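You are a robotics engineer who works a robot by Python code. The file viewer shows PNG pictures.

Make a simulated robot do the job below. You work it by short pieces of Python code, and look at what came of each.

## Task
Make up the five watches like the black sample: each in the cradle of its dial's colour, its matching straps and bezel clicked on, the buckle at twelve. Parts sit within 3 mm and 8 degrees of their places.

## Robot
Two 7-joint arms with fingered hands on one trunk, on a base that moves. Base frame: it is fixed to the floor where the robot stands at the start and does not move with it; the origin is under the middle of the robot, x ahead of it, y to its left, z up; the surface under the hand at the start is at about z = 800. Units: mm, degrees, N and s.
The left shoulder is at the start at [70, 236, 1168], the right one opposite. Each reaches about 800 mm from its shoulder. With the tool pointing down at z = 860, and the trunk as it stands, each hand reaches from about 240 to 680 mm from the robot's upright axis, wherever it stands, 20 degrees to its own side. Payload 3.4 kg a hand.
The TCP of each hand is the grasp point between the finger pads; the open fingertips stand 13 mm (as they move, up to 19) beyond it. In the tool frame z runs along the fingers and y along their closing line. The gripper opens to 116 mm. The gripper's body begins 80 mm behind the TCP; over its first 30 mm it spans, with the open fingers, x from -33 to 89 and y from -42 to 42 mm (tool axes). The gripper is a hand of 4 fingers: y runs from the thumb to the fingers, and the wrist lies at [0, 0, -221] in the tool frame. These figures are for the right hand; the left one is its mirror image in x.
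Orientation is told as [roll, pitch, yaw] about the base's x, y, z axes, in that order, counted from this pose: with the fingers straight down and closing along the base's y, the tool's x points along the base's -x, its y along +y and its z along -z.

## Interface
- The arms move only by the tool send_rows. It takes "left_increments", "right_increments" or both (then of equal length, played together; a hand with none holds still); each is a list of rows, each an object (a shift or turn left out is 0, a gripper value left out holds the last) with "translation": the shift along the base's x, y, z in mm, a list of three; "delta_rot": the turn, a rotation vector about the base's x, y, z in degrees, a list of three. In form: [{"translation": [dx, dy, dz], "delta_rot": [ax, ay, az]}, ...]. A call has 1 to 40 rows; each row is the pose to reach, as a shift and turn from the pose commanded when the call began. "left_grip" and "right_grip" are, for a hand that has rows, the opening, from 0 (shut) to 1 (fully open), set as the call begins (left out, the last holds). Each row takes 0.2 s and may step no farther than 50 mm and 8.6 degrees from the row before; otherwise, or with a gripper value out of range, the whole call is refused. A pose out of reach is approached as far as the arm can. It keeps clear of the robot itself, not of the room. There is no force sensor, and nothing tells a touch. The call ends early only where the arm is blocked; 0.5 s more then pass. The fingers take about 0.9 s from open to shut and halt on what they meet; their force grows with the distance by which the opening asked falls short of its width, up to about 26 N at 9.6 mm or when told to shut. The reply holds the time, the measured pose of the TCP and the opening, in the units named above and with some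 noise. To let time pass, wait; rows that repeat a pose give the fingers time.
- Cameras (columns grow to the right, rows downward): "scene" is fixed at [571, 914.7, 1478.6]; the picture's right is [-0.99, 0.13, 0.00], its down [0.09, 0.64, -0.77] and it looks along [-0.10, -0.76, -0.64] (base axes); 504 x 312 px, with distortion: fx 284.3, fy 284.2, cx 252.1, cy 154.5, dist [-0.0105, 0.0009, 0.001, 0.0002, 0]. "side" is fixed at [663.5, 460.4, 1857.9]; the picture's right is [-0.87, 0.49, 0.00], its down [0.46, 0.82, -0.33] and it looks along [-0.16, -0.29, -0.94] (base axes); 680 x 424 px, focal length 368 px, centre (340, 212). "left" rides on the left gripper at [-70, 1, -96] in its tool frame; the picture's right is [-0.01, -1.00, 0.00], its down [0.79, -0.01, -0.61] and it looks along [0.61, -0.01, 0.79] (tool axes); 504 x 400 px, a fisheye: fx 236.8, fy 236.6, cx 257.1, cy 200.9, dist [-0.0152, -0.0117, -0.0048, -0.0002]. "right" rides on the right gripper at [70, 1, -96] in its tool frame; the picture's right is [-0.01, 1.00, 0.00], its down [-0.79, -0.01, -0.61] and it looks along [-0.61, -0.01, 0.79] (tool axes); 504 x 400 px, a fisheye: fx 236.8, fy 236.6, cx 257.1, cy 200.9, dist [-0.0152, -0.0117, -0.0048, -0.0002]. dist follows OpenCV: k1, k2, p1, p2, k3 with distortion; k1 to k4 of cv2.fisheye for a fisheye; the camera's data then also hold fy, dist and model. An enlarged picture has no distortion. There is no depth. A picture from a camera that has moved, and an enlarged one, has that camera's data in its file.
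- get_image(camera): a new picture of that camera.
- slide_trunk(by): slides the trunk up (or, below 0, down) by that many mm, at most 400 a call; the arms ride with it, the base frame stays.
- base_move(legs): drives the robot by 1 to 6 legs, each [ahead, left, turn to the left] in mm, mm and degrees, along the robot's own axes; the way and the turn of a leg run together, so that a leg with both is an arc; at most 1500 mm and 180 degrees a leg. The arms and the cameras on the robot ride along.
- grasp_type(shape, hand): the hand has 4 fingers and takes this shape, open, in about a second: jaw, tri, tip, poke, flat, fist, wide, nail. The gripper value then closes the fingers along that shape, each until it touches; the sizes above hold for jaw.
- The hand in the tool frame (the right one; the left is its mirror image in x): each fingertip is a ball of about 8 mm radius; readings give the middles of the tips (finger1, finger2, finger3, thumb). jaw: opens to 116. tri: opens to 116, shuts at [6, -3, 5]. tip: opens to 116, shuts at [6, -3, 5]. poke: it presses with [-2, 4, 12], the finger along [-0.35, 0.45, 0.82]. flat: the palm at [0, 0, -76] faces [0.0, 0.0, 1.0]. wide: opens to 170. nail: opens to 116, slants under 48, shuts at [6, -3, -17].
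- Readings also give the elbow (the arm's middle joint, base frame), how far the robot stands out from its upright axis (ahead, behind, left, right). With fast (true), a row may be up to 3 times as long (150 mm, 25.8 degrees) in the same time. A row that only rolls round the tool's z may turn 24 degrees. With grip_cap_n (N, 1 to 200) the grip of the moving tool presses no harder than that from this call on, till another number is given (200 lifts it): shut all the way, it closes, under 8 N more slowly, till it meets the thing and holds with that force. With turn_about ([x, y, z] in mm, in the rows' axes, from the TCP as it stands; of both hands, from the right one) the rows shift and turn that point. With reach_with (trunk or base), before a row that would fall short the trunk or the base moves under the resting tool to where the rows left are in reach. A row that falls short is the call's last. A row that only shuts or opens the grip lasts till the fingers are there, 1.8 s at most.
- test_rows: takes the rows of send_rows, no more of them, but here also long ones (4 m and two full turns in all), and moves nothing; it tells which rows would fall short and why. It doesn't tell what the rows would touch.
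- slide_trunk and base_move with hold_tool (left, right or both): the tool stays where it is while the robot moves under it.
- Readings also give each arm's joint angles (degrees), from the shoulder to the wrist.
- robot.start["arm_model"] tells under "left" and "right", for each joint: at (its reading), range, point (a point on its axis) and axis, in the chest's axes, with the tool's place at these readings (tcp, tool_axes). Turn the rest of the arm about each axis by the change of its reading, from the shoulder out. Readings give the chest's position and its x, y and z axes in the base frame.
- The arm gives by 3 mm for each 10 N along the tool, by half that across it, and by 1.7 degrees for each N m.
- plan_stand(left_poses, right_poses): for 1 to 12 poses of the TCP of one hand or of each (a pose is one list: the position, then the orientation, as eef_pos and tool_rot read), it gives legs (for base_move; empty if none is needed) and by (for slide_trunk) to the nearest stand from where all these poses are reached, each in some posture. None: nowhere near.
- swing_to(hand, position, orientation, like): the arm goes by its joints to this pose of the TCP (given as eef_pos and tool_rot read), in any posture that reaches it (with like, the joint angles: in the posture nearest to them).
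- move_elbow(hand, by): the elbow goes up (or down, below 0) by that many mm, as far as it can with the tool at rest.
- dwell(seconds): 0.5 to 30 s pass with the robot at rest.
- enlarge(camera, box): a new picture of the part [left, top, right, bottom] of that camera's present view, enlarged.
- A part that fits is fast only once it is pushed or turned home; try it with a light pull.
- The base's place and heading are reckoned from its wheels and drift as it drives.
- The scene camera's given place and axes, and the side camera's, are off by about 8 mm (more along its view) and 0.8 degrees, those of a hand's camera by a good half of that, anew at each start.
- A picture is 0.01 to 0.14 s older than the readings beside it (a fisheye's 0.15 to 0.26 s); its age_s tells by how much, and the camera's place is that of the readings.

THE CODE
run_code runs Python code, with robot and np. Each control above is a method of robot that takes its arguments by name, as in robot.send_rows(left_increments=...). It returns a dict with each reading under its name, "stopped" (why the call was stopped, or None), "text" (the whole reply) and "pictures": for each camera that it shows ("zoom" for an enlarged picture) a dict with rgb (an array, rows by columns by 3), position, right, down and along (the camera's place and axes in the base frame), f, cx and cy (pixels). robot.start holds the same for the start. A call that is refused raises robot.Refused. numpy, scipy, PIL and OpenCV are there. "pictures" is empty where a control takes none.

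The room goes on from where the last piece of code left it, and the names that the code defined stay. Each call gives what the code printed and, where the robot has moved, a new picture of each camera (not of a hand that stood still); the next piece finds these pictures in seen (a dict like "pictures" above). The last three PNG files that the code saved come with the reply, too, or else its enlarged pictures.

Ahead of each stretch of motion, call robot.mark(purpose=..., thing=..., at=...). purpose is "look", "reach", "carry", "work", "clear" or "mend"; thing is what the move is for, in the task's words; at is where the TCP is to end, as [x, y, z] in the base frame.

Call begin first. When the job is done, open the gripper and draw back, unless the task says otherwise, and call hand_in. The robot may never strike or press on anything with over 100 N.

Request:
begin()

```text
The code runs in /workdir/runs/start0.
t: 0.0
left_eef_pos: [398.2, 259.0, 1119.4]
left_tool_rot: [0.0, 0.0, 0.0]
left_width: 115.8
left_shape: jaw
left_fingertips: [[-19.1, 66.0, 5.2], [18.7, 65.9, 4.3], [18.4, -65.7, 5.1], [-19.0, -65.6, 4.9]]
left_joint angles: [-14.4, 132.1, 32.0, 112.6, -48.2, 84.6, -51.9]
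left_elbow: [143.6, 428.1, 1351.9]
right_eef_pos: [499.9, -113.6, 1138.1]
right_tool_rot: [0.1, 0.0, 0.0]
right_width: 115.9
right_shape: jaw
right_fingertips: [[18.2, 66.2, 4.6], [-19.1, 65.3, 4.7], [-18.5, -66.1, 5.4], [19.2, -66.6, 4.7]]
right_joint angles: [101.4, 25.2, -70.9, 78.7, 96.0, -115.2, -33.4]
right_elbow: [320.8, -327.1, 1229.4]
trunk travel left (down, up): [-675.0, 265.0]
robot x, y, heading: [-1.1, 2.2, 0.1]
stands out: [549.0, 263.0, 507.0, 401.0]
chest position: [3.0, 0.7, 1168.5]
chest axes: [[1.0, 0.0, -0.0027], [0.0, 1.0, -0.0006], [0.0027, 0.0006, 1.0]]
at 0 s; pictures: scene, right, left, side
```

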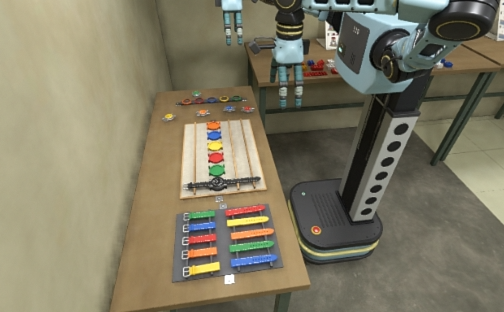

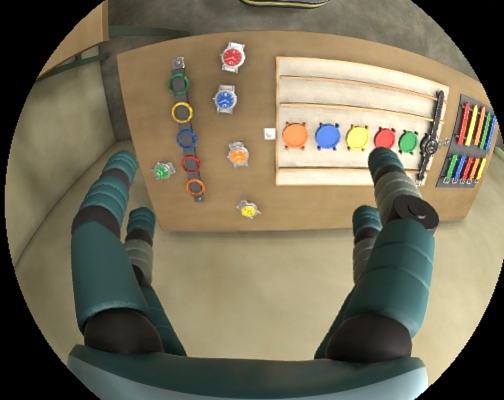

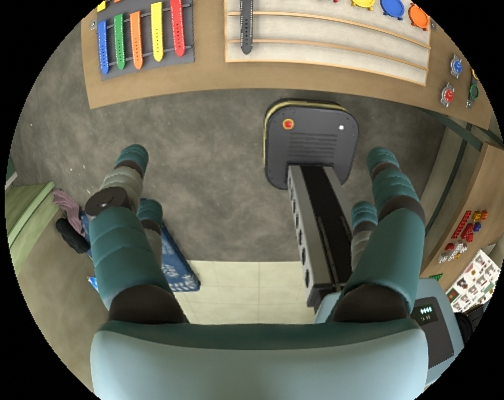

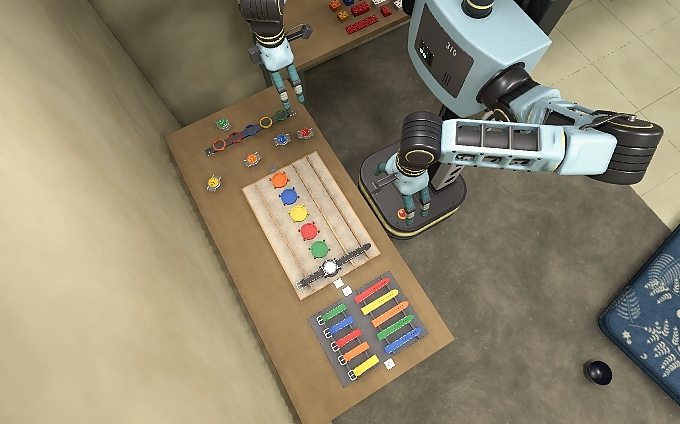

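```python
print({k:(v if k not in('pictures','text') else None) for k,v in robot.start.items()})
for k,v in robot.start['pictures'].items():
    print(k,{a:(b if a!='rgb' else b.shape) for a,b in v.items()})
r=robot.enlarge(camera='side',box=[230,140,400,310])
r=robot.enlarge(camera='side',box=[295,260,435,400])
r=robot.enlarge(camera='side',box=[190,90,330,210])
print({a:(b if a!='rgb' else b.shape) for a,b in r['pictures']['zoom'].items()})
```

```text
{'stopped': None, 'text': None, 't': 0.0, 'left_eef_pos': [398.2, 259.0, 1119.4], 'left_tool_rot': [0.0, 0.0, 0.0], 'left_width': 115.8, 'left_shape': 'jaw', 'left_fingertips': [[-19.1, 66.0, 5.2], [18.7, 65.9, 4.3], [18.4, -65.7, 5.1], [-19.0, -65.6, 4.9]], 'left_joint angles': [-14.4, 132.1, 32.0, 112.6, -48.2, 84.6, -51.9], 'left_elbow': [143.6, 428.1, 1351.9], 'right_eef_pos': [499.9, -113.6, 1138.1], 'right_tool_rot': [0.1, 0.0, 0.0], 'right_width': 115.9, 'right_shape': 'jaw', 'right_fingertips': [[18.2, 66.2, 4.6], [-19.1, 65.3, 4.7], [-18.5, -66.1, 5.4], [19.2, -66.6, 4.7]], 'right_joint angles': [101.4, 25.2, -70.9, 78.7, 96.0, -115.2, -33.4], 'right_elbow': [320.8, -327.1, 1229.4], 'trunk travel left (down, up)': [-675.0, 265.0], 'robot x, y, heading': [-1.1, 2.2, 0.1], 'stands out': [549.0, 263.0, 507.0, 401.0], 'chest position': [3.0, 0.7, 1168.5], 'chest axes': [[1.0, 0.0, -0.0027], [0.0, 1.0, -0.0006], [0.0027, 0.0006, 1.0]], 'pictures': None, 'arm_model': {'left': {'at': [-14.38, 132.1, 31.97, 112.61, -48.21, 84.57, -51.94], 'range': [[-66.0, 170.0], [-23.0, 147.0], [-147.0, 147.0], [2.0, 144.0], [-164.0, 164.0], [-115.0, 115.0], [-172.0, 172.0]], 'point': [[66.9, 168.5, 0.4], [66.9, 235.4, 0.4], [80.4, 296.3, 53.8], [138.3, 428.1, 183.2], [229.0, 384.3, 193.4], [391.0, 257.8, 174.6], [391.3, 257.8, 119.6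]], 'axis': [[0.0, -1.0, -0.0006], [0.9693, 0.0001, -0.2459], [-0.1648, -0.7416, -0.6503], [0.3584, 0.5692, -0.7399], [-0.7849, 0.6128, 0.0912], [0.6157, 0.788, 0.0037], [-0.005, -0.0008, 1.0]], 'slides': [False, False, False, False, False, False, False], 'tcp': [392.1, 258.0, -46.8], 'tool_axes': [[-1.0, -0.0011, -0.005], [-0.0011, 1.0, 0.0008], [0.005, 0.0008, -1.0]]}, 'right': {'at': [101.36, 25.16, -70.9, 78.68, 96.02, -115.24, -33.4], 'range': [[-66.0, 170.0], [-23.0, 147.0], [-147.0, 147.0], [2.0, 144.0], [-164.0, 164.0], [-115.0, 115.0], [-172.0, 172.0]], 'point': [[66.9, -169.8, 0.2], [66.9, -236.7, 0.1], [139.7, -271.6, 14.9], [318.9, -328.6, 61.0], [390.1, -272.0, 105.5], [492.5, -116.2, 194.0], [492.7, -116.2, 139.0]], 'axis': [[0.0, -1.0, -0.0006], [0.1996, 0.0006, -0.9799], [0.8869, -0.4253, 0.1804], [-0.325, -0.2967, 0.898], [0.4961, 0.7549, 0.429], [0.8348, -0.5505, 0.0034], [0.0044, 0.0005, -1.0]], 'slides': [False, False, False, False, False, False, False], 'tcp': [493.5, -116.1, -27.4], 'tool_axes': [[-1.0, 0.0, -0.0044], [0.0, 1.0, 0.0005], [0.0044, 0.0005, -1.0]]}}}
scene {'position': array([ 571. ,  914.7, 1478.6]), 'right': array([-0.991 ,  0.1337,  0.    ]), 'down': array([ 0.0861,  0.6381, -0.7651]), 'along': array([-0.1023, -0.7583, -0.6439]), 'f': 284.3, 'cx': 252.1, 'cy': 154.5, 'fy': 284.2, 'dist': array([-0.0105,  0.0009,  0.001 ,  0.0002,  0.    ]), 'model': 'radial', 'age_s': 0.116, 'rgb': (312, 504, 3)}
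right {'position': array([ 430.1, -114.2, 1234.6]), 'right': array([9.3e-03, 1.0e+00, 8.0e-04]), 'down': array([ 0.7957, -0.0079,  0.6055]), 'along': array([ 0.6056, -0.005 , -0.7957]), 'f': 236.8, 'cx': 257.1, 'cy': 200.9, 'fy': 236.6, 'dist': array([-0.0152, -0.0117, -0.0048, -0.0002]), 'model': 'fisheye', 'age_s': 0.257, 'rgb': (400, 504, 3)}
left {'position': array([ 467.1,  259.4, 1215. ]), 'right': array([ 0.0105, -0.9999,  0.001 ]), 'down': array([-0.7941, -0.0078,  0.6076]), 'along': array([-0.6076, -0.0072, -0.7942]), 'f': 236.8, 'cx': 257.1, 'cy': 200.9, 'fy': 236.6, 'dist': array([-0.0152, -0.0117, -0.0048, -0.0002]), 'model': 'fisheye', 'age_s': 0.174, 'rgb': (400, 504, 3)}
side {'position': array([ 663.5,  460.4, 1857.9]), 'right': array([-0.8723,  0.489 ,  0.    ]), 'down': array([ 0.4614,  0.823 , -0.3313]), 'along': array([-0.162 , -0.289 , -0.9435]), 'f': 367.7, 'cx': 340.0, 'cy': 212.0, 'age_s': 0.13, 'rgb': (424, 680, 3)}
{'position': array([ 663.5,  460.4, 1857.9]), 'right': array([-0.8723,  0.489 ,  0.    ]), 'down': array([ 0.4614,  0.823 , -0.3313]), 'along': array([-0.162 , -0.289 , -0.9435]), 'f': 1299.2, 'cx': 622.7, 'cy': 431.1, 'age_s': 0.13, 'rgb': (424, 680, 3)}
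at 0 s; pictures: 002_zoom.png, 003_zoom.png, 004_zoom.png
```

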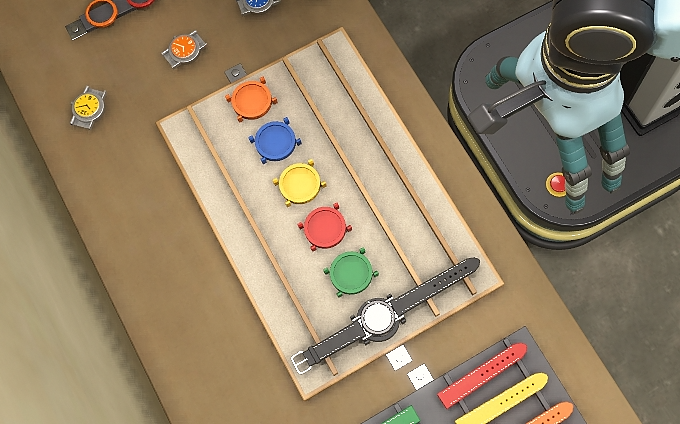

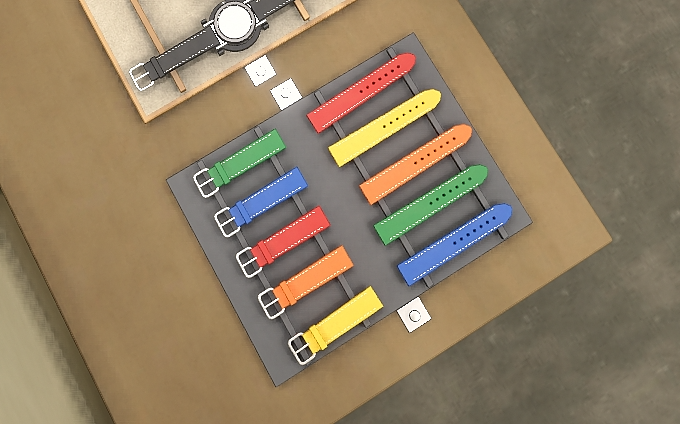

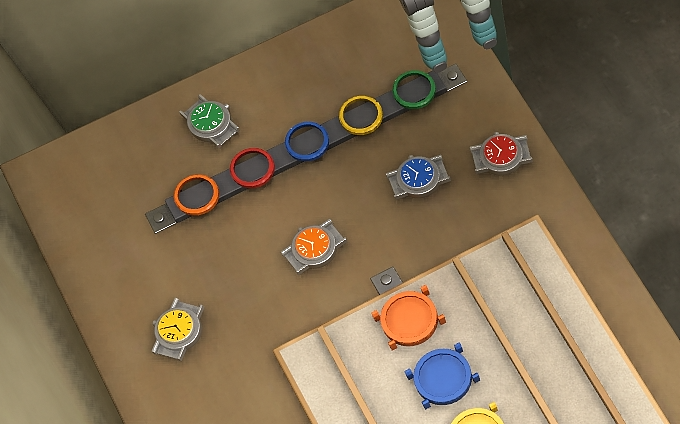

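```python
r=robot.enlarge(camera='side',box=[290,235,380,295])
r=robot.enlarge(camera='scene',box=[180,160,270,205])
r=robot.enlarge(camera='scene',box=[170,200,290,290])
```

```text
at 0 s; pictures: 005_zoom.png, 006_zoom.png, 007_zoom.png
```

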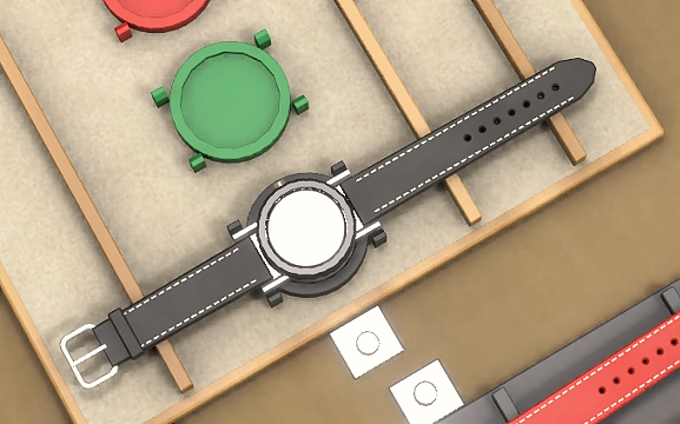

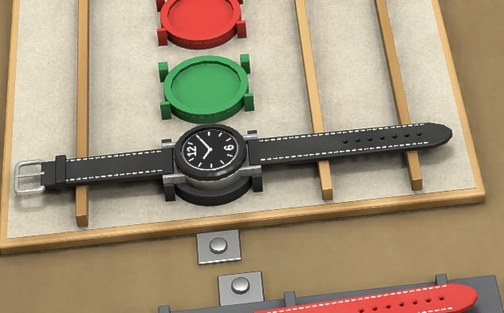

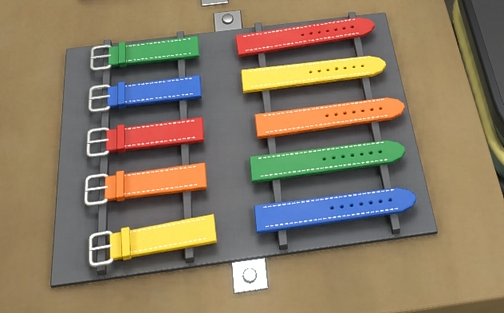

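```python
r=robot.enlarge(camera='right',box=[140,30,290,130])
r=robot.enlarge(camera='right',box=[140,130,290,230])
r=robot.enlarge(camera='right',box=[270,80,470,200])
print({a:(b if a!='rgb' else b.shape) for a,b in r['pictures']['zoom'].items()})
```

```text
{'position': array([ 430.1, -114.2, 1234.6]), 'right': array([9.3e-03, 1.0e+00, 8.0e-04]), 'down': array([ 0.7957, -0.0079,  0.6055]), 'along': array([ 0.6056, -0.005 , -0.7957]), 'f': 321.4, 'cx': -17.8, 'cy': 400.7, 'age_s': 0.257, 'rgb': (504, 504, 3)}
at 0 s; pictures: 008_zoom.png, 009_zoom.png, 010_zoom.png
```

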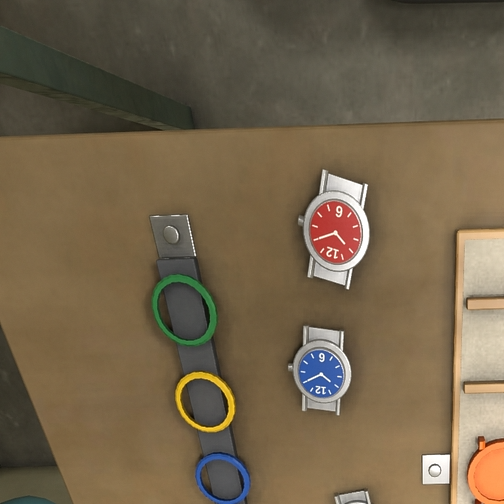

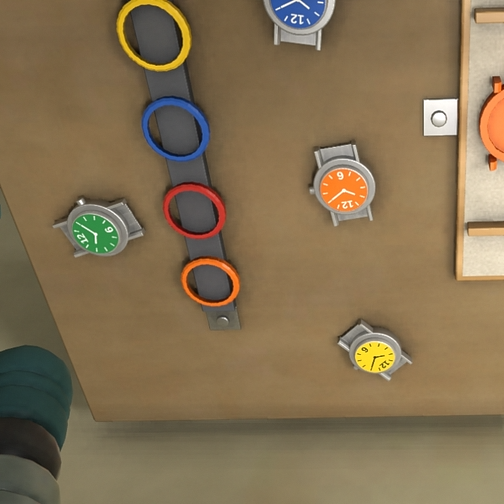

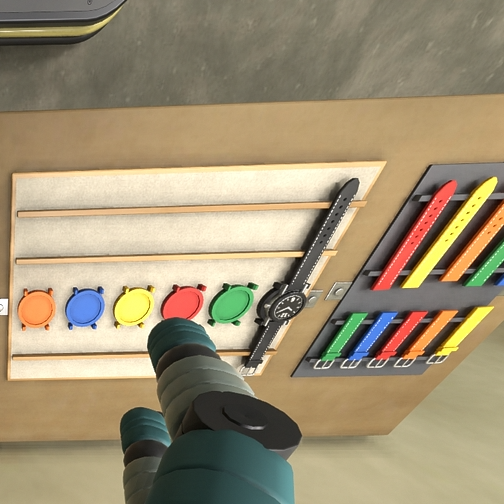

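```python
r=robot.enlarge(camera='right',box=[208,33,258,83])
r=robot.enlarge(camera='right',box=[200,75,250,125])
r=robot.enlarge(camera='scene',box=[195,170,240,198])
```

```text
at 0 s; pictures: 011_zoom.png, 012_zoom.png, 013_zoom.png
```

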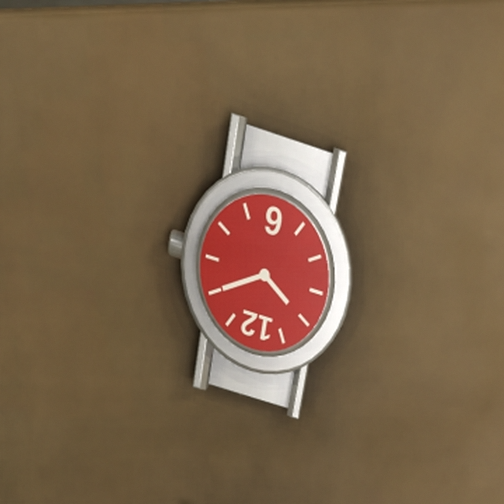

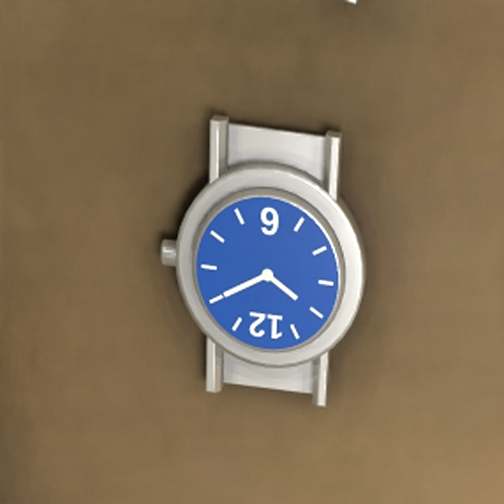

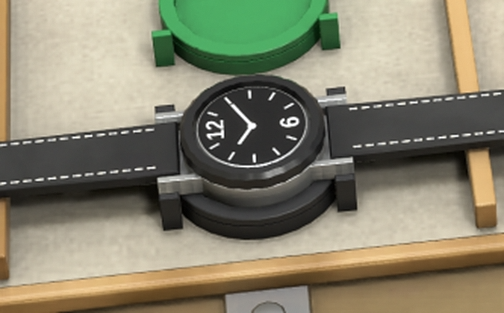

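```python
r=robot.enlarge(camera='scene',box=[155,85,215,125])
r=robot.enlarge(camera='scene',box=[205,85,265,125])
r=robot.enlarge(camera='left',box=[85,0,205,90])
```

```text
at 0 s; pictures: 014_zoom.png, 015_zoom.png, 016_zoom.png
```

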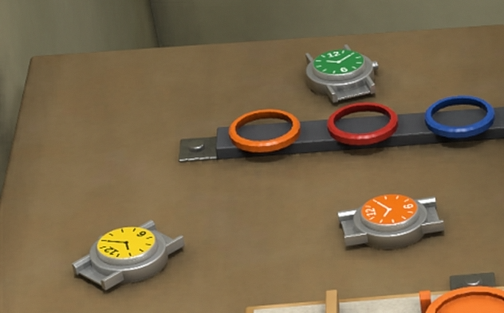

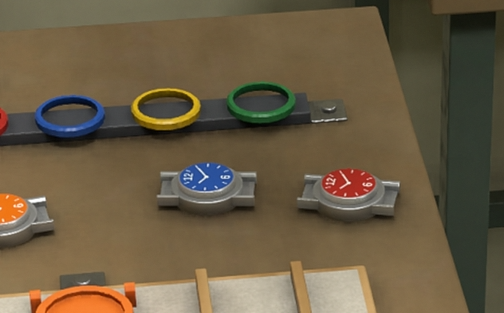

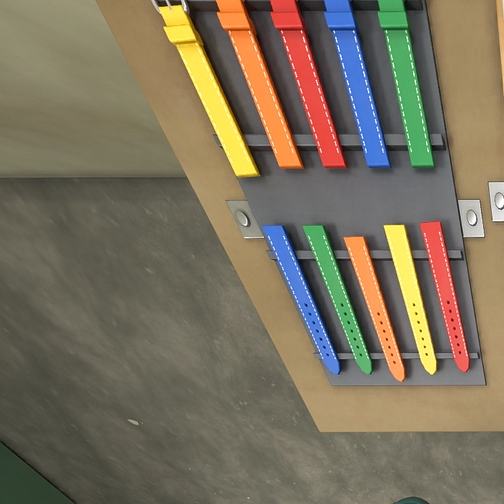

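```python
import cv2, numpy as np
from PIL import Image, ImageDraw
from scipy.spatial.transform import Rotation as Rot
from scipy.optimize import least_squares
np.set_printoptions(precision=2,suppress=True,linewidth=160)
def camR(p): return np.array([p['right'],p['down'],p['along']],float)
def proj(p,P):
    P=np.asarray(P,float); c=(P-np.array(p['position']))@camR(p).T
    x=c[...,0]/c[...,2]; y=c[...,1]/c[...,2]
    fy=p.get('fy',p['f'])
    if p.get('model')=='fisheye':
        rr=np.hypot(c[...,0],c[...,1]); th=np.arctan2(rr,c[...,2]); k=p['dist']
        td=th*(1+k[0]*th**2+k[1]*th**4+k[2]*th**6+k[3]*th**8)
        x=td*c[...,0]/np.maximum(rr,1e-9); y=td*c[...,1]/np.maximum(rr,1e-9)
    elif p.get('model')=='radial':
        k1,k2,p1,p2,k3=p['dist']; r2=x*x+y*y; s=1+k1*r2+k2*r2**2+k3*r2**3
        x,y=x*s+2*p1*x*y+p2*(r2+2*x*x), y*s+p1*(r2+2*y*y)+2*p2*x*y
    return np.stack([p['f']*x+p['cx'],fy*y+p['cy']],-1)
def ray(p,uv):
    uv=np.asarray(uv,float); fy=p.get('fy',p['f'])
    x=(uv[...,0]-p['cx'])/p['f']; y=(uv[...,1]-p['cy'])/fy
    if p.get('model')=='fisheye':
        td=np.hypot(x,y); th=td.copy(); k=p['dist']
        for i in range(20): th=td/(1+k[0]*th**2+k[1]*th**4+k[2]*th**6+k[3]*th**8)
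        d=np.stack([np.sin(th)*x/np.maximum(td,1e-9),np.sin(th)*y/np.maximum(td,1e-9),np.cos(th)],-1)
    else:
        d=np.stack([x,y,np.ones_like(x)],-1)
    d=d@camR(p); return d/np.linalg.norm(d,axis=-1,keepdims=True)
def hit(p,uv,z):
    d=ray(p,uv); o=np.array(p['position']); t=(z-o[2])/d[...,2]
    return o+d*t[...,None]
def tri(obs):
    A=np.zeros((3,3));b=np.zeros(3)
    for p,uv in obs:
        d=ray(p,uv);M=np.eye(3)-np.outer(d,d);A+=M;b+=M@p['position']
    X=np.linalg.solve(A,b)
    return X,[np.linalg.norm(np.cross(X-p['position'],ray(p,uv))) for p,uv in obs]
SIZE={'scene':(504,312),'side':(680,424),'left':(504,400),'right':(504,400)}
def pic(cam): return robot.get_image(camera=cam)['pictures'][cam]
def zoom(cam,box): return robot.enlarge(camera=cam,box=[int(round(b)) for b in box])['pictures']['zoom']
def zoomat(cam,p,P,half):
    u,v=proj(p,P); W,H=SIZE[cam]
    hx=half; hy=half if cam in('left','right') else half*H/W
    l=np.clip(u-hx,0,W-2*hx); t=np.clip(v-hy,0,H-2*hy)
    return zoom(cam,[l,t,l+2*hx,t+2*hy])
def ortho(p,c,hx,hy,z,res=0.25):
    # image: up = +x, left = +y
    xs=c[0]+hx-np.arange(int(2*hx/res)+1)*res; ys=c[1]+hy-np.arange(int(2*hy/res)+1)*res
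    X,Y=np.meshgrid(xs,ys,indexing='ij')
    uv=proj(p,np.stack([X,Y,np.full_like(X,z)],-1)).astype(np.float32)
    return cv2.remap(p['rgb'],uv[...,0]-PIXOFF,uv[...,1]-PIXOFF,cv2.INTER_LINEAR)
PIXOFF=0.5
def grid(img,c,hx,hy,res,step=10,lab=20):
    im=Image.fromarray(img.copy()); d=ImageDraw.Draw(im,'RGBA')
    for x in np.arange(np.ceil((c[0]-hx)/step)*step,c[0]+hx,step):
        v=(c[0]+hx-x)/res; d.line([(0,v),(im.width,v)],fill=(0,255,255,90 if x%lab==0 else 40))
        if x%lab==0: d.text((1,v-10),str(int(x)),fill=(255,255,255,255))
    for y in np.arange(np.ceil((c[1]-hy)/step)*step,c[1]+hy,step):
        u=(c[1]+hy-y)/res; d.line([(u,0),(u,im.height)],fill=(0,255,255,90 if y%lab==0 else 40))
        if y%lab==0: d.text((u+2,1),str(int(y)),fill=(255,255,255,255))
    return np.array(im)
def save(img,name): Image.fromarray(img).save(name)
S0={k:v for k,v in robot.start['pictures'].items()}
for cam,pts in {'side':[(223,123),(305,133),(282,140),(252,159),(213,184),(279,180),(319,249),(331,267),(334,312),(366,365),(372,291),(403,342)],
  'scene':[(197,93),(247,109),(230,109),(201,113),(170,118),(213,125),(217,170),(218,183),(202,214),(204,268),(245,210),(254,260)],
  'right':[(163,171),(233,57),(226,98),(238,155),(249,209),(295,136),(408,142),(431,146)]}.items():
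    print(cam);print(hit(S0[cam],np.array(pts),810))
```

```text
side
[[ 668.21 -321.05  810.  ]
 [ 449.55 -155.1   810.  ]
 [ 526.64 -168.47  810.  ]
 [ 640.4  -153.38  810.  ]
 [ 782.35 -133.65  810.  ]
 [ 597.69  -45.69  810.  ]
 [ 592.96  209.26  810.  ]
 [ 587.91  272.71  810.  ]
 [ 640.91  386.23  810.  ]
 [ 632.79  545.7   810.  ]
 [ 520.17  388.5   810.  ]
 [ 516.95  545.12  810.  ]]
scene
[[ 670.43 -374.45  810.  ]
 [ 444.94 -191.74  810.  ]
 [ 520.93 -201.99  810.  ]
 [ 650.46 -185.24  810.  ]
 [ 782.77 -162.22  810.  ]
 [ 600.68  -83.7   810.  ]
 [ 595.13  193.07  810.  ]
 [ 594.38  255.64  810.  ]
 [ 646.14  375.66  810.  ]
 [ 641.24  544.23  810.  ]
 [ 519.81  377.82  810.  ]
 [ 515.55  539.64  810.  ]]
right
[[ 669.33 -321.04  810.  ]
 [ 444.81 -155.02  810.  ]
 [ 520.78 -170.45  810.  ]
 [ 638.   -153.81  810.  ]
 [ 776.66 -135.84  810.  ]
 [ 597.18  -42.6   810.  ]
 [ 592.19  219.55  810.  ]
 [ 593.86  296.42  810.  ]]
at 0 s; pictures: none, as the robot has not moved
```

```python
feat0={'boltA':(470,-275,803),'boltB':(745,-228,803),'boltC':(597,-95,803),'boltD':(590,325,803),'boltE':(580,355,803),'boltF':(578,590,803),
 'green':(669,-321,812),'red':(446,-155,812),'blue':(523,-169,812),'orange':(639,-154,812),'yellow':(779,-135,812),'sample':(590,280,822)}
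def vis(cam,p,P,m=8):
    u,v=proj(p,P);W,H=SIZE[cam]; c=camR(p)@(np.array(P)-p['position'])
    return m<u<W-m and m<v<H-m and c[2]>0
Z0={}
def sheet(tiles,n):
    while len(tiles)%n: tiles.append(np.zeros_like(tiles[0]))
    return np.vstack([np.hstack(tiles[i:i+n]) for i in range(0,len(tiles),n)])
for cam in ['side','scene','right']:
    tiles=[]
    for k,P in feat0.items():
        if not vis(cam,S0[cam],P): continue
        z=zoomat(cam,S0[cam],P,{'side':50,'scene':42,'right':42}[cam]); Z0[cam,k]=z
        o=grid(ortho(z,P,50,50,P[2],0.33),P,50,50,0.33)
        im=Image.fromarray(o);ImageDraw.Draw(im).text((120,285),cam+' '+k,fill=(255,255,0));tiles.append(np.array(im))
    save(sheet(tiles,4),f'f_{cam}.png')
```

```text
at 0 s; pictures: f_side.png, f_scene.png, f_right.png
```

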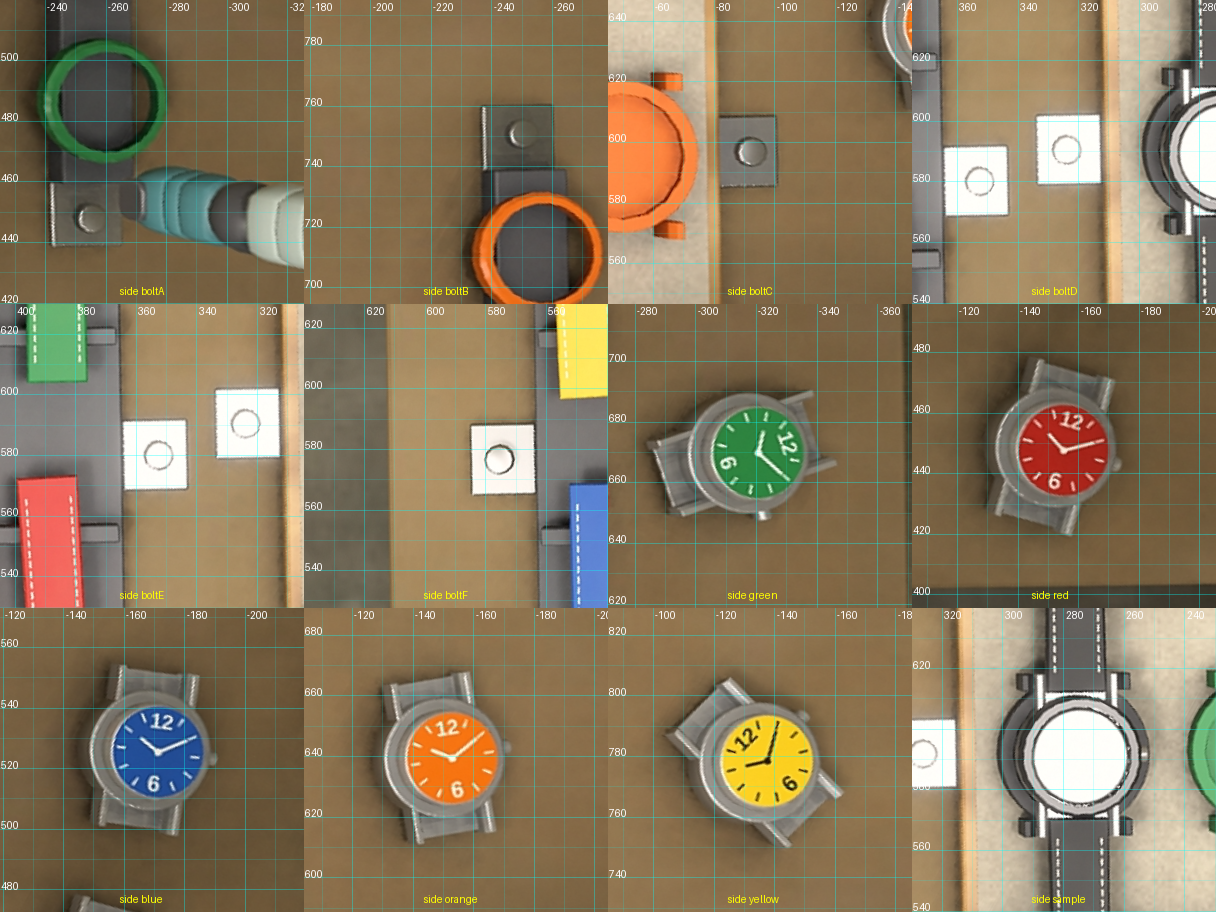

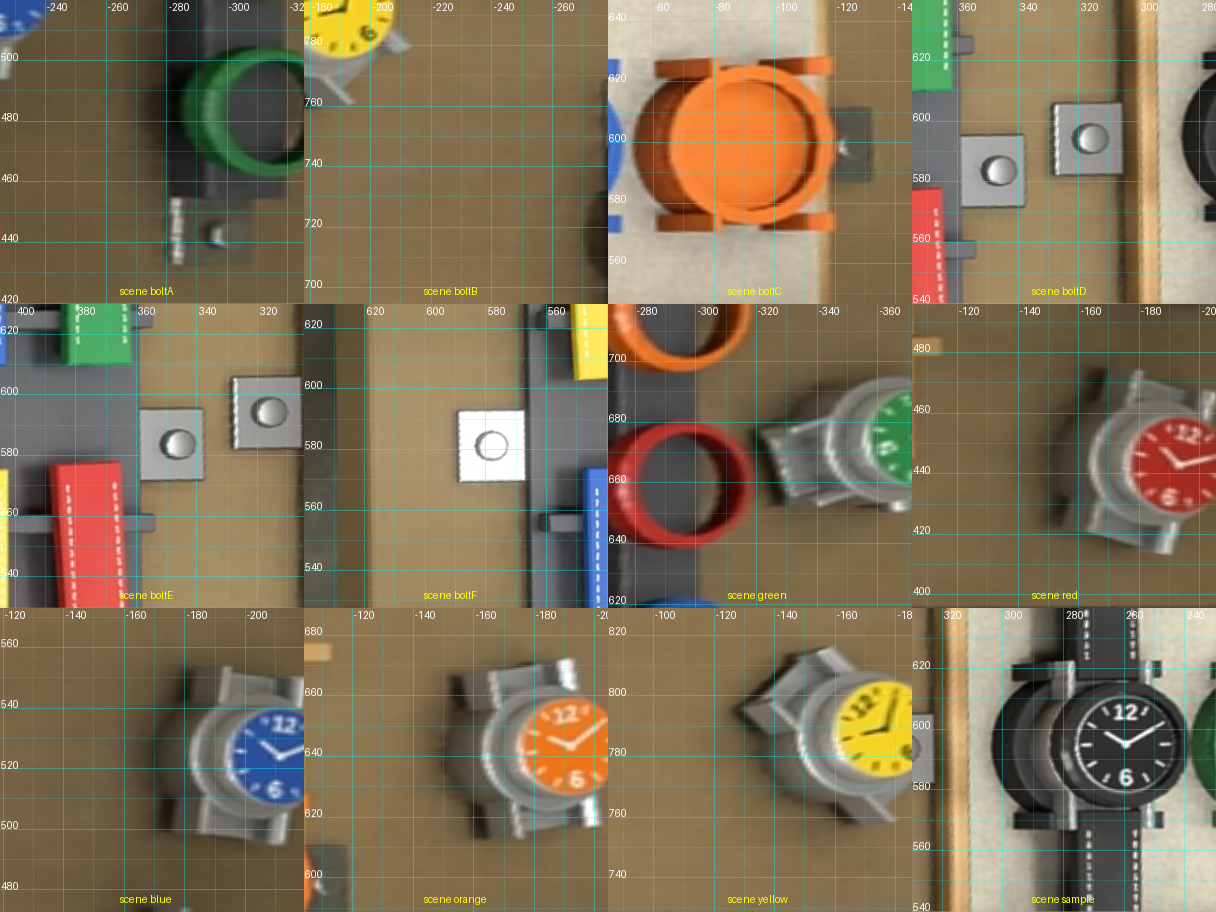

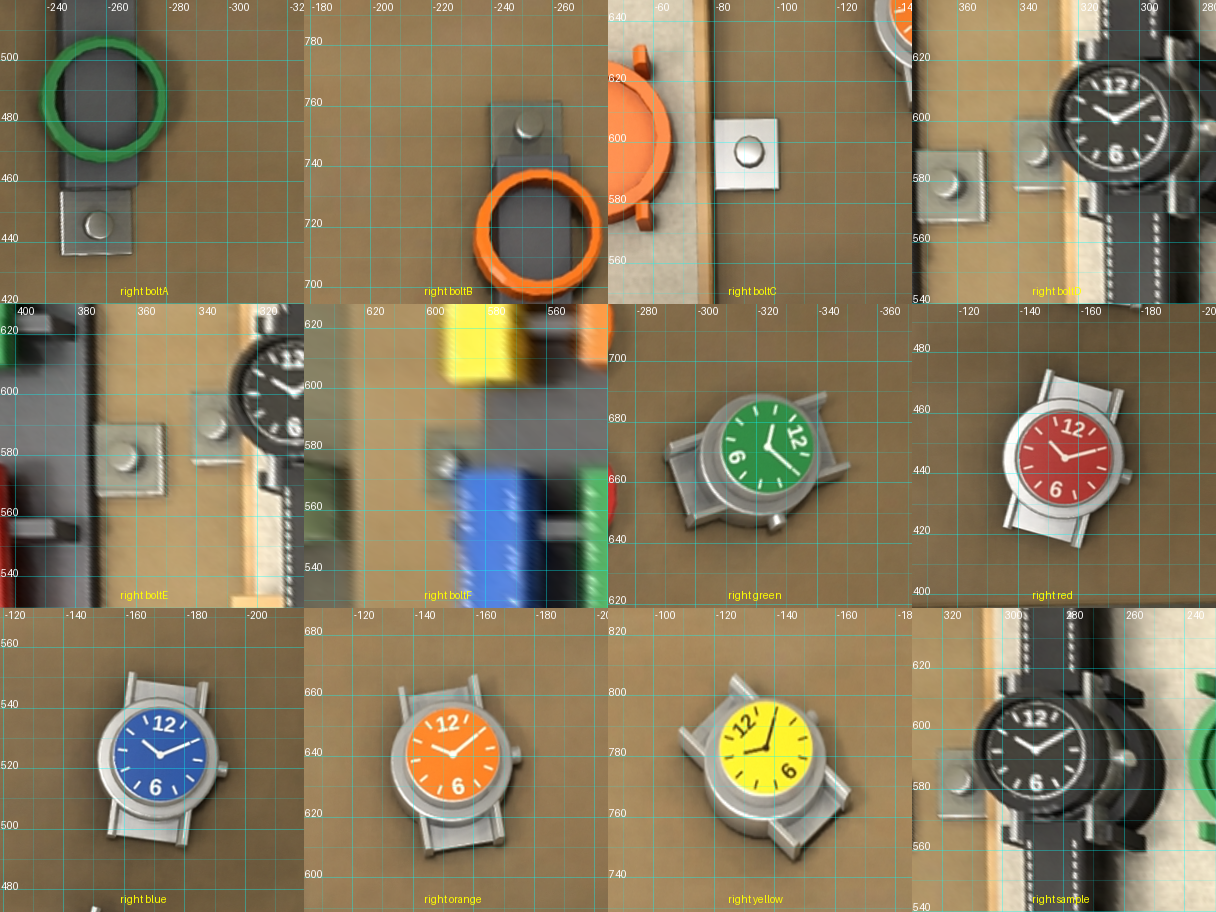

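```python
cam='left';tiles=[];order_left=[]
for k,P in feat0.items():
    if not vis(cam,S0[cam],P): continue
    z=zoomat(cam,S0[cam],P,42); Z0[cam,k]=z; order_left.append(k)
    o=grid(ortho(z,P,50,50,P[2],0.33),P,50,50,0.33)
    im=Image.fromarray(o);ImageDraw.Draw(im).text((120,285),cam+' '+k,fill=(255,255,0));tiles.append(np.array(im))
save(sheet(tiles,4),f'f_{cam}.png');print(order_left,tiles[0].shape)
```

```text
['boltA', 'boltC', 'boltF', 'green', 'red', 'blue', 'orange'] (304, 304, 3)
at 0 s; pictures: f_left.png
```

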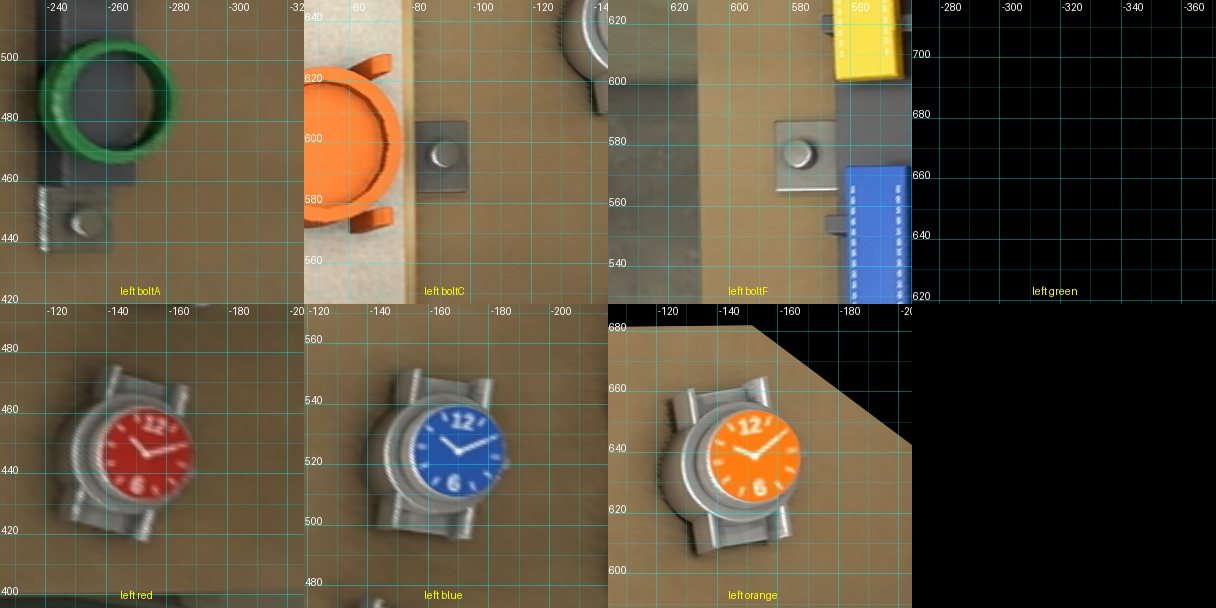

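```python
picks={'side':dict(boltA=(90,217),boltB=(523,133),boltC=(751,151),boltD=(1066,149),boltE=(158,455),boltF=(499,459),green=(758,453),red=(1063,450),blue=(158,752),orange=(452,758),yellow=(767,760),sample=(1081,755)),
'scene':dict(boltD=(1093,138),boltE=(180,444),boltF=(492,445),red=(1180,465),blue=(279,754),orange=(571,747),yellow=(886,730),sample=(1126,743)),
'right':dict(boltA=(98,225),boltB=(529,125),boltC=(749,151),boltD=(1037,152),boltE=(124,456),green=(767,446),red=(1065,458),blue=(160,755),orange=(452,755),yellow=(766,747),sample=(1036,749)),
'left':dict(boltC=(447,153),boltF=(797,154),red=(147,454),blue=(459,451),orange=(755,456))}
obs=[]
for cam,d in picks.items():
    for k,(u,v) in d.items():
        P=feat0[k]; X=np.array([P[0]+50-(v%304)*0.33,P[1]+50-(u%304)*0.33,P[2]])
        c=camR(S0[cam])@(X-S0[cam]['position']); obs.append((cam,k,c/np.linalg.norm(c)))
cams=['side','scene','right','left']; keys=list(feat0)
def corr(p,e):
    q=dict(p); R=camR(p); R2=Rot.from_rotvec(np.radians(e[3:])).as_matrix()@R
    q['position']=np.array(p['position'])+R.T@e[:3]; q['right'],q['down'],q['along']=R2; return q
def res(x):
    E={c:x[6*i:6*i+6] for i,c in enumerate(cams)}; X={k:x[24+3*i:27+3*i] for i,k in enumerate(keys)}
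    r=[]
    C={c:corr(S0[c],E[c]) for c in cams}
    for cam,k,d in obs:
        p=C[cam]; dd=camR(p).T@d; r+=list(np.cross(X[k]-p['position'],dd)/0.4)
    for c in cams:
        s=(6,0.6) if c in('side','scene') else (3,0.35)
        r+=list(E[c][:3]/s[0])+list(E[c][3:]/s[1])
    zb=[X[k][2] for k in keys[:6]]; r+=list((zb-np.mean(zb))/0.2)
    zb=[X[k][2] for k in keys[6:11]]; r+=list((zb-np.mean(zb))/0.2)
    return np.array(r)
x0=np.r_[np.zeros(24),np.array([feat0[k] for k in keys],float).ravel()]
s=least_squares(res,x0); print(s.cost)
E0={c:s.x[6*i:6*i+6] for i,c in enumerate(cams)}; print(E0)
F0={k:s.x[24+3*i:27+3*i] for i,k in enumerate(keys)}
for k in keys: print(k,F0[k])
print(np.sqrt(np.diag(np.linalg.inv(s.jac.T@s.jac)))[24:30])
```

```text
12.990589561508981
{'side': array([  0.75,  -0.12, -12.33,   0.07,  -0.09,  -0.1 ]), 'scene': array([ 3.19, -5.16, 10.37,  1.07,  0.01,  0.25]), 'right': array([ 0.38, -2.46,  4.41, -0.07,  0.29, -0.07]), 'left': array([-1.34,  1.56, -2.29,  0.21,  0.02,  0.03])}
boltA [ 445.31 -257.6   800.87]
boltB [ 751.59 -253.71  800.84]
boltC [596.3  -93.56 800.92]
boltD [590.5  327.79 800.84]
boltE [580.08 357.1  800.93]
boltF [577.06 583.02 800.83]
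green [ 669.49 -323.91  810.63]
red [ 445.03 -156.17  810.6 ]
blue [ 523.84 -172.69  810.58]
orange [ 638.86 -154.38  810.59]
yellow [ 779.84 -139.33  810.62]
sample [591.55 278.34 824.86]
[2.71 3.42 3.39 2.99 3.48 3.39]
at 0 s; pictures: none, as the robot has not moved
```

```python
def zc(cam,P,half,p=None):
    p=p or corr(S0[cam],E0[cam]); return corr(zoomat(cam,p,P,half),E0[cam])
def big(z,P,half,scale):
    u,v=proj(z,P); 
    M=np.array([[1/scale,0,u-0.5-half],[0,1/scale,v-0.5-half]])
    return cv2.warpAffine(z['rgb'],M,(int(2*half*scale),int(2*half*scale)),flags=cv2.INTER_CUBIC|cv2.WARP_INVERSE_MAP)
def orth(cam,P,hx,hy,res,half=42,step=10):
    z=zc(cam,P,half); return grid(ortho(z,P,hx,hy,P[2],res),P,hx,hy,res,step=step,lab=10)
t=[orth(c,(592,245,816),45,65,0.2) for c in ['side','scene','right']]
t.append(orth('right',(597,-15,816),45,65,0.2))
save(sheet(t,2),'a.png')
t=[orth(c,(523.84,-172.69,806),40,40,0.16,half=30) for c in ['side','scene','right','left']]
save(sheet(t,2),'b.png')
```

```text
at 0 s; pictures: a.png, b.png
```

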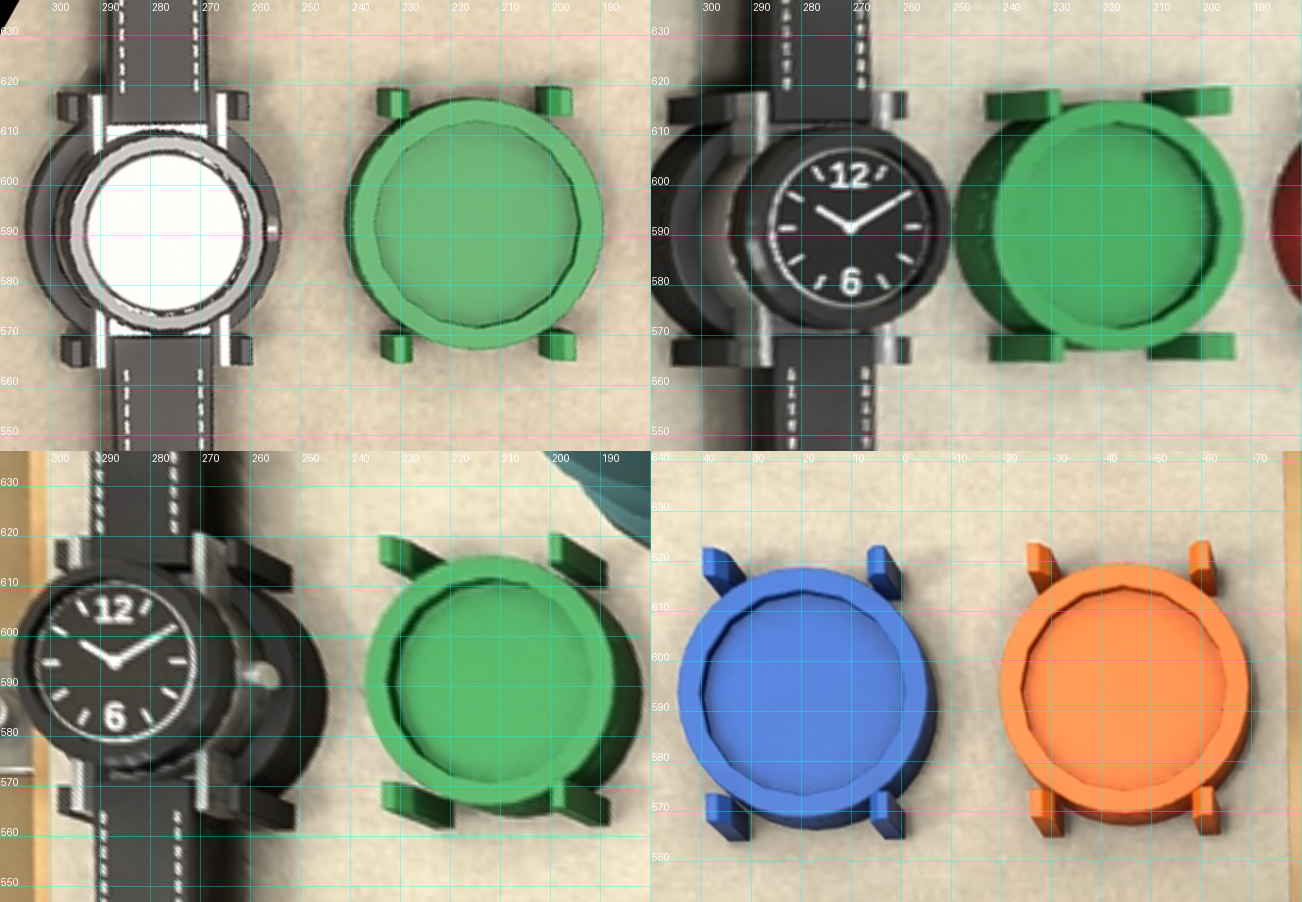

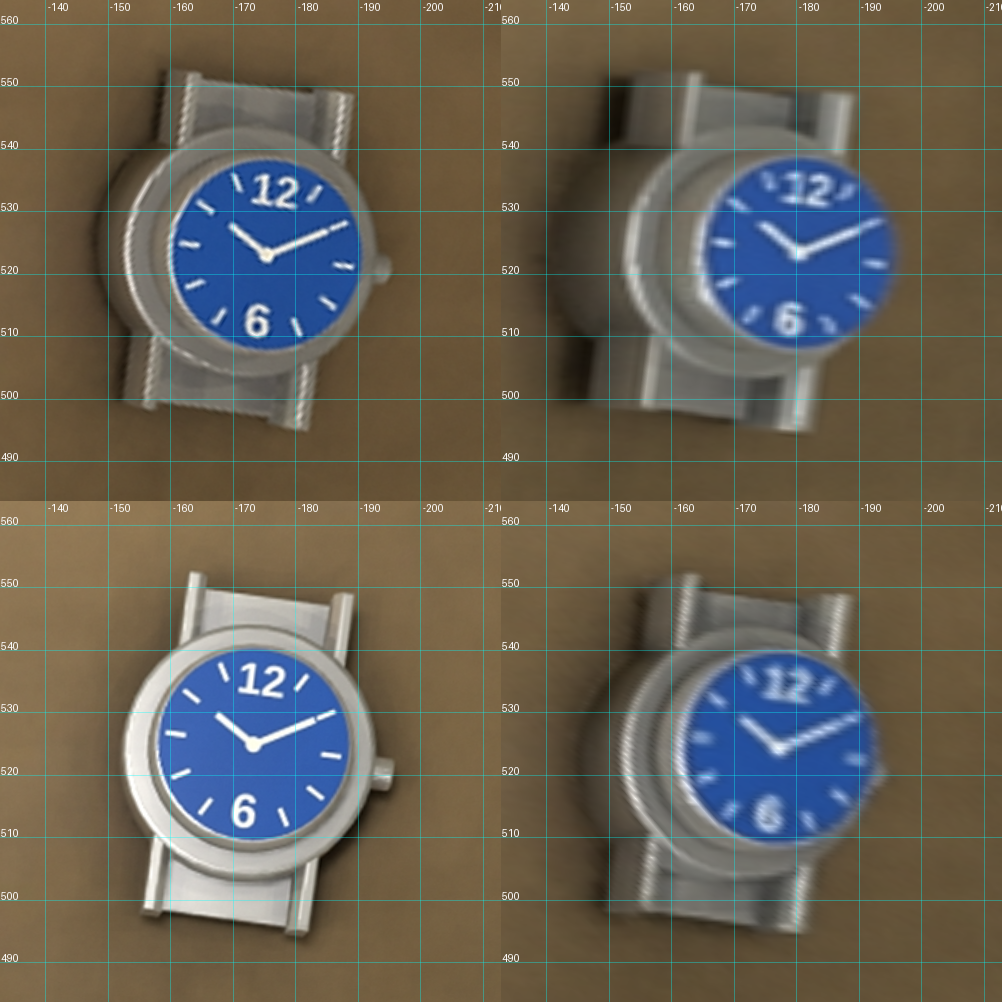

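```python
t=[orth(c,(570,470,812),150,115,0.36,half=h) for c,h in [('side',105),('scene',80)]]
save(sheet(t,2),'a.png')
t=[orth(c,(575,250,818),150,80,0.33,half=h) for c,h in [('side',90),('scene',62)]]
save(sheet(t,2),'b.png')
t=[orth(c,(600,-255,810),150,35,0.3,half=h) for c,h in [('side',65),('scene',50),('right',85),('left',70)]]
save(sheet(t,4),'c.png')
```

```text
at 0 s; pictures: a.png, b.png, c.png
```

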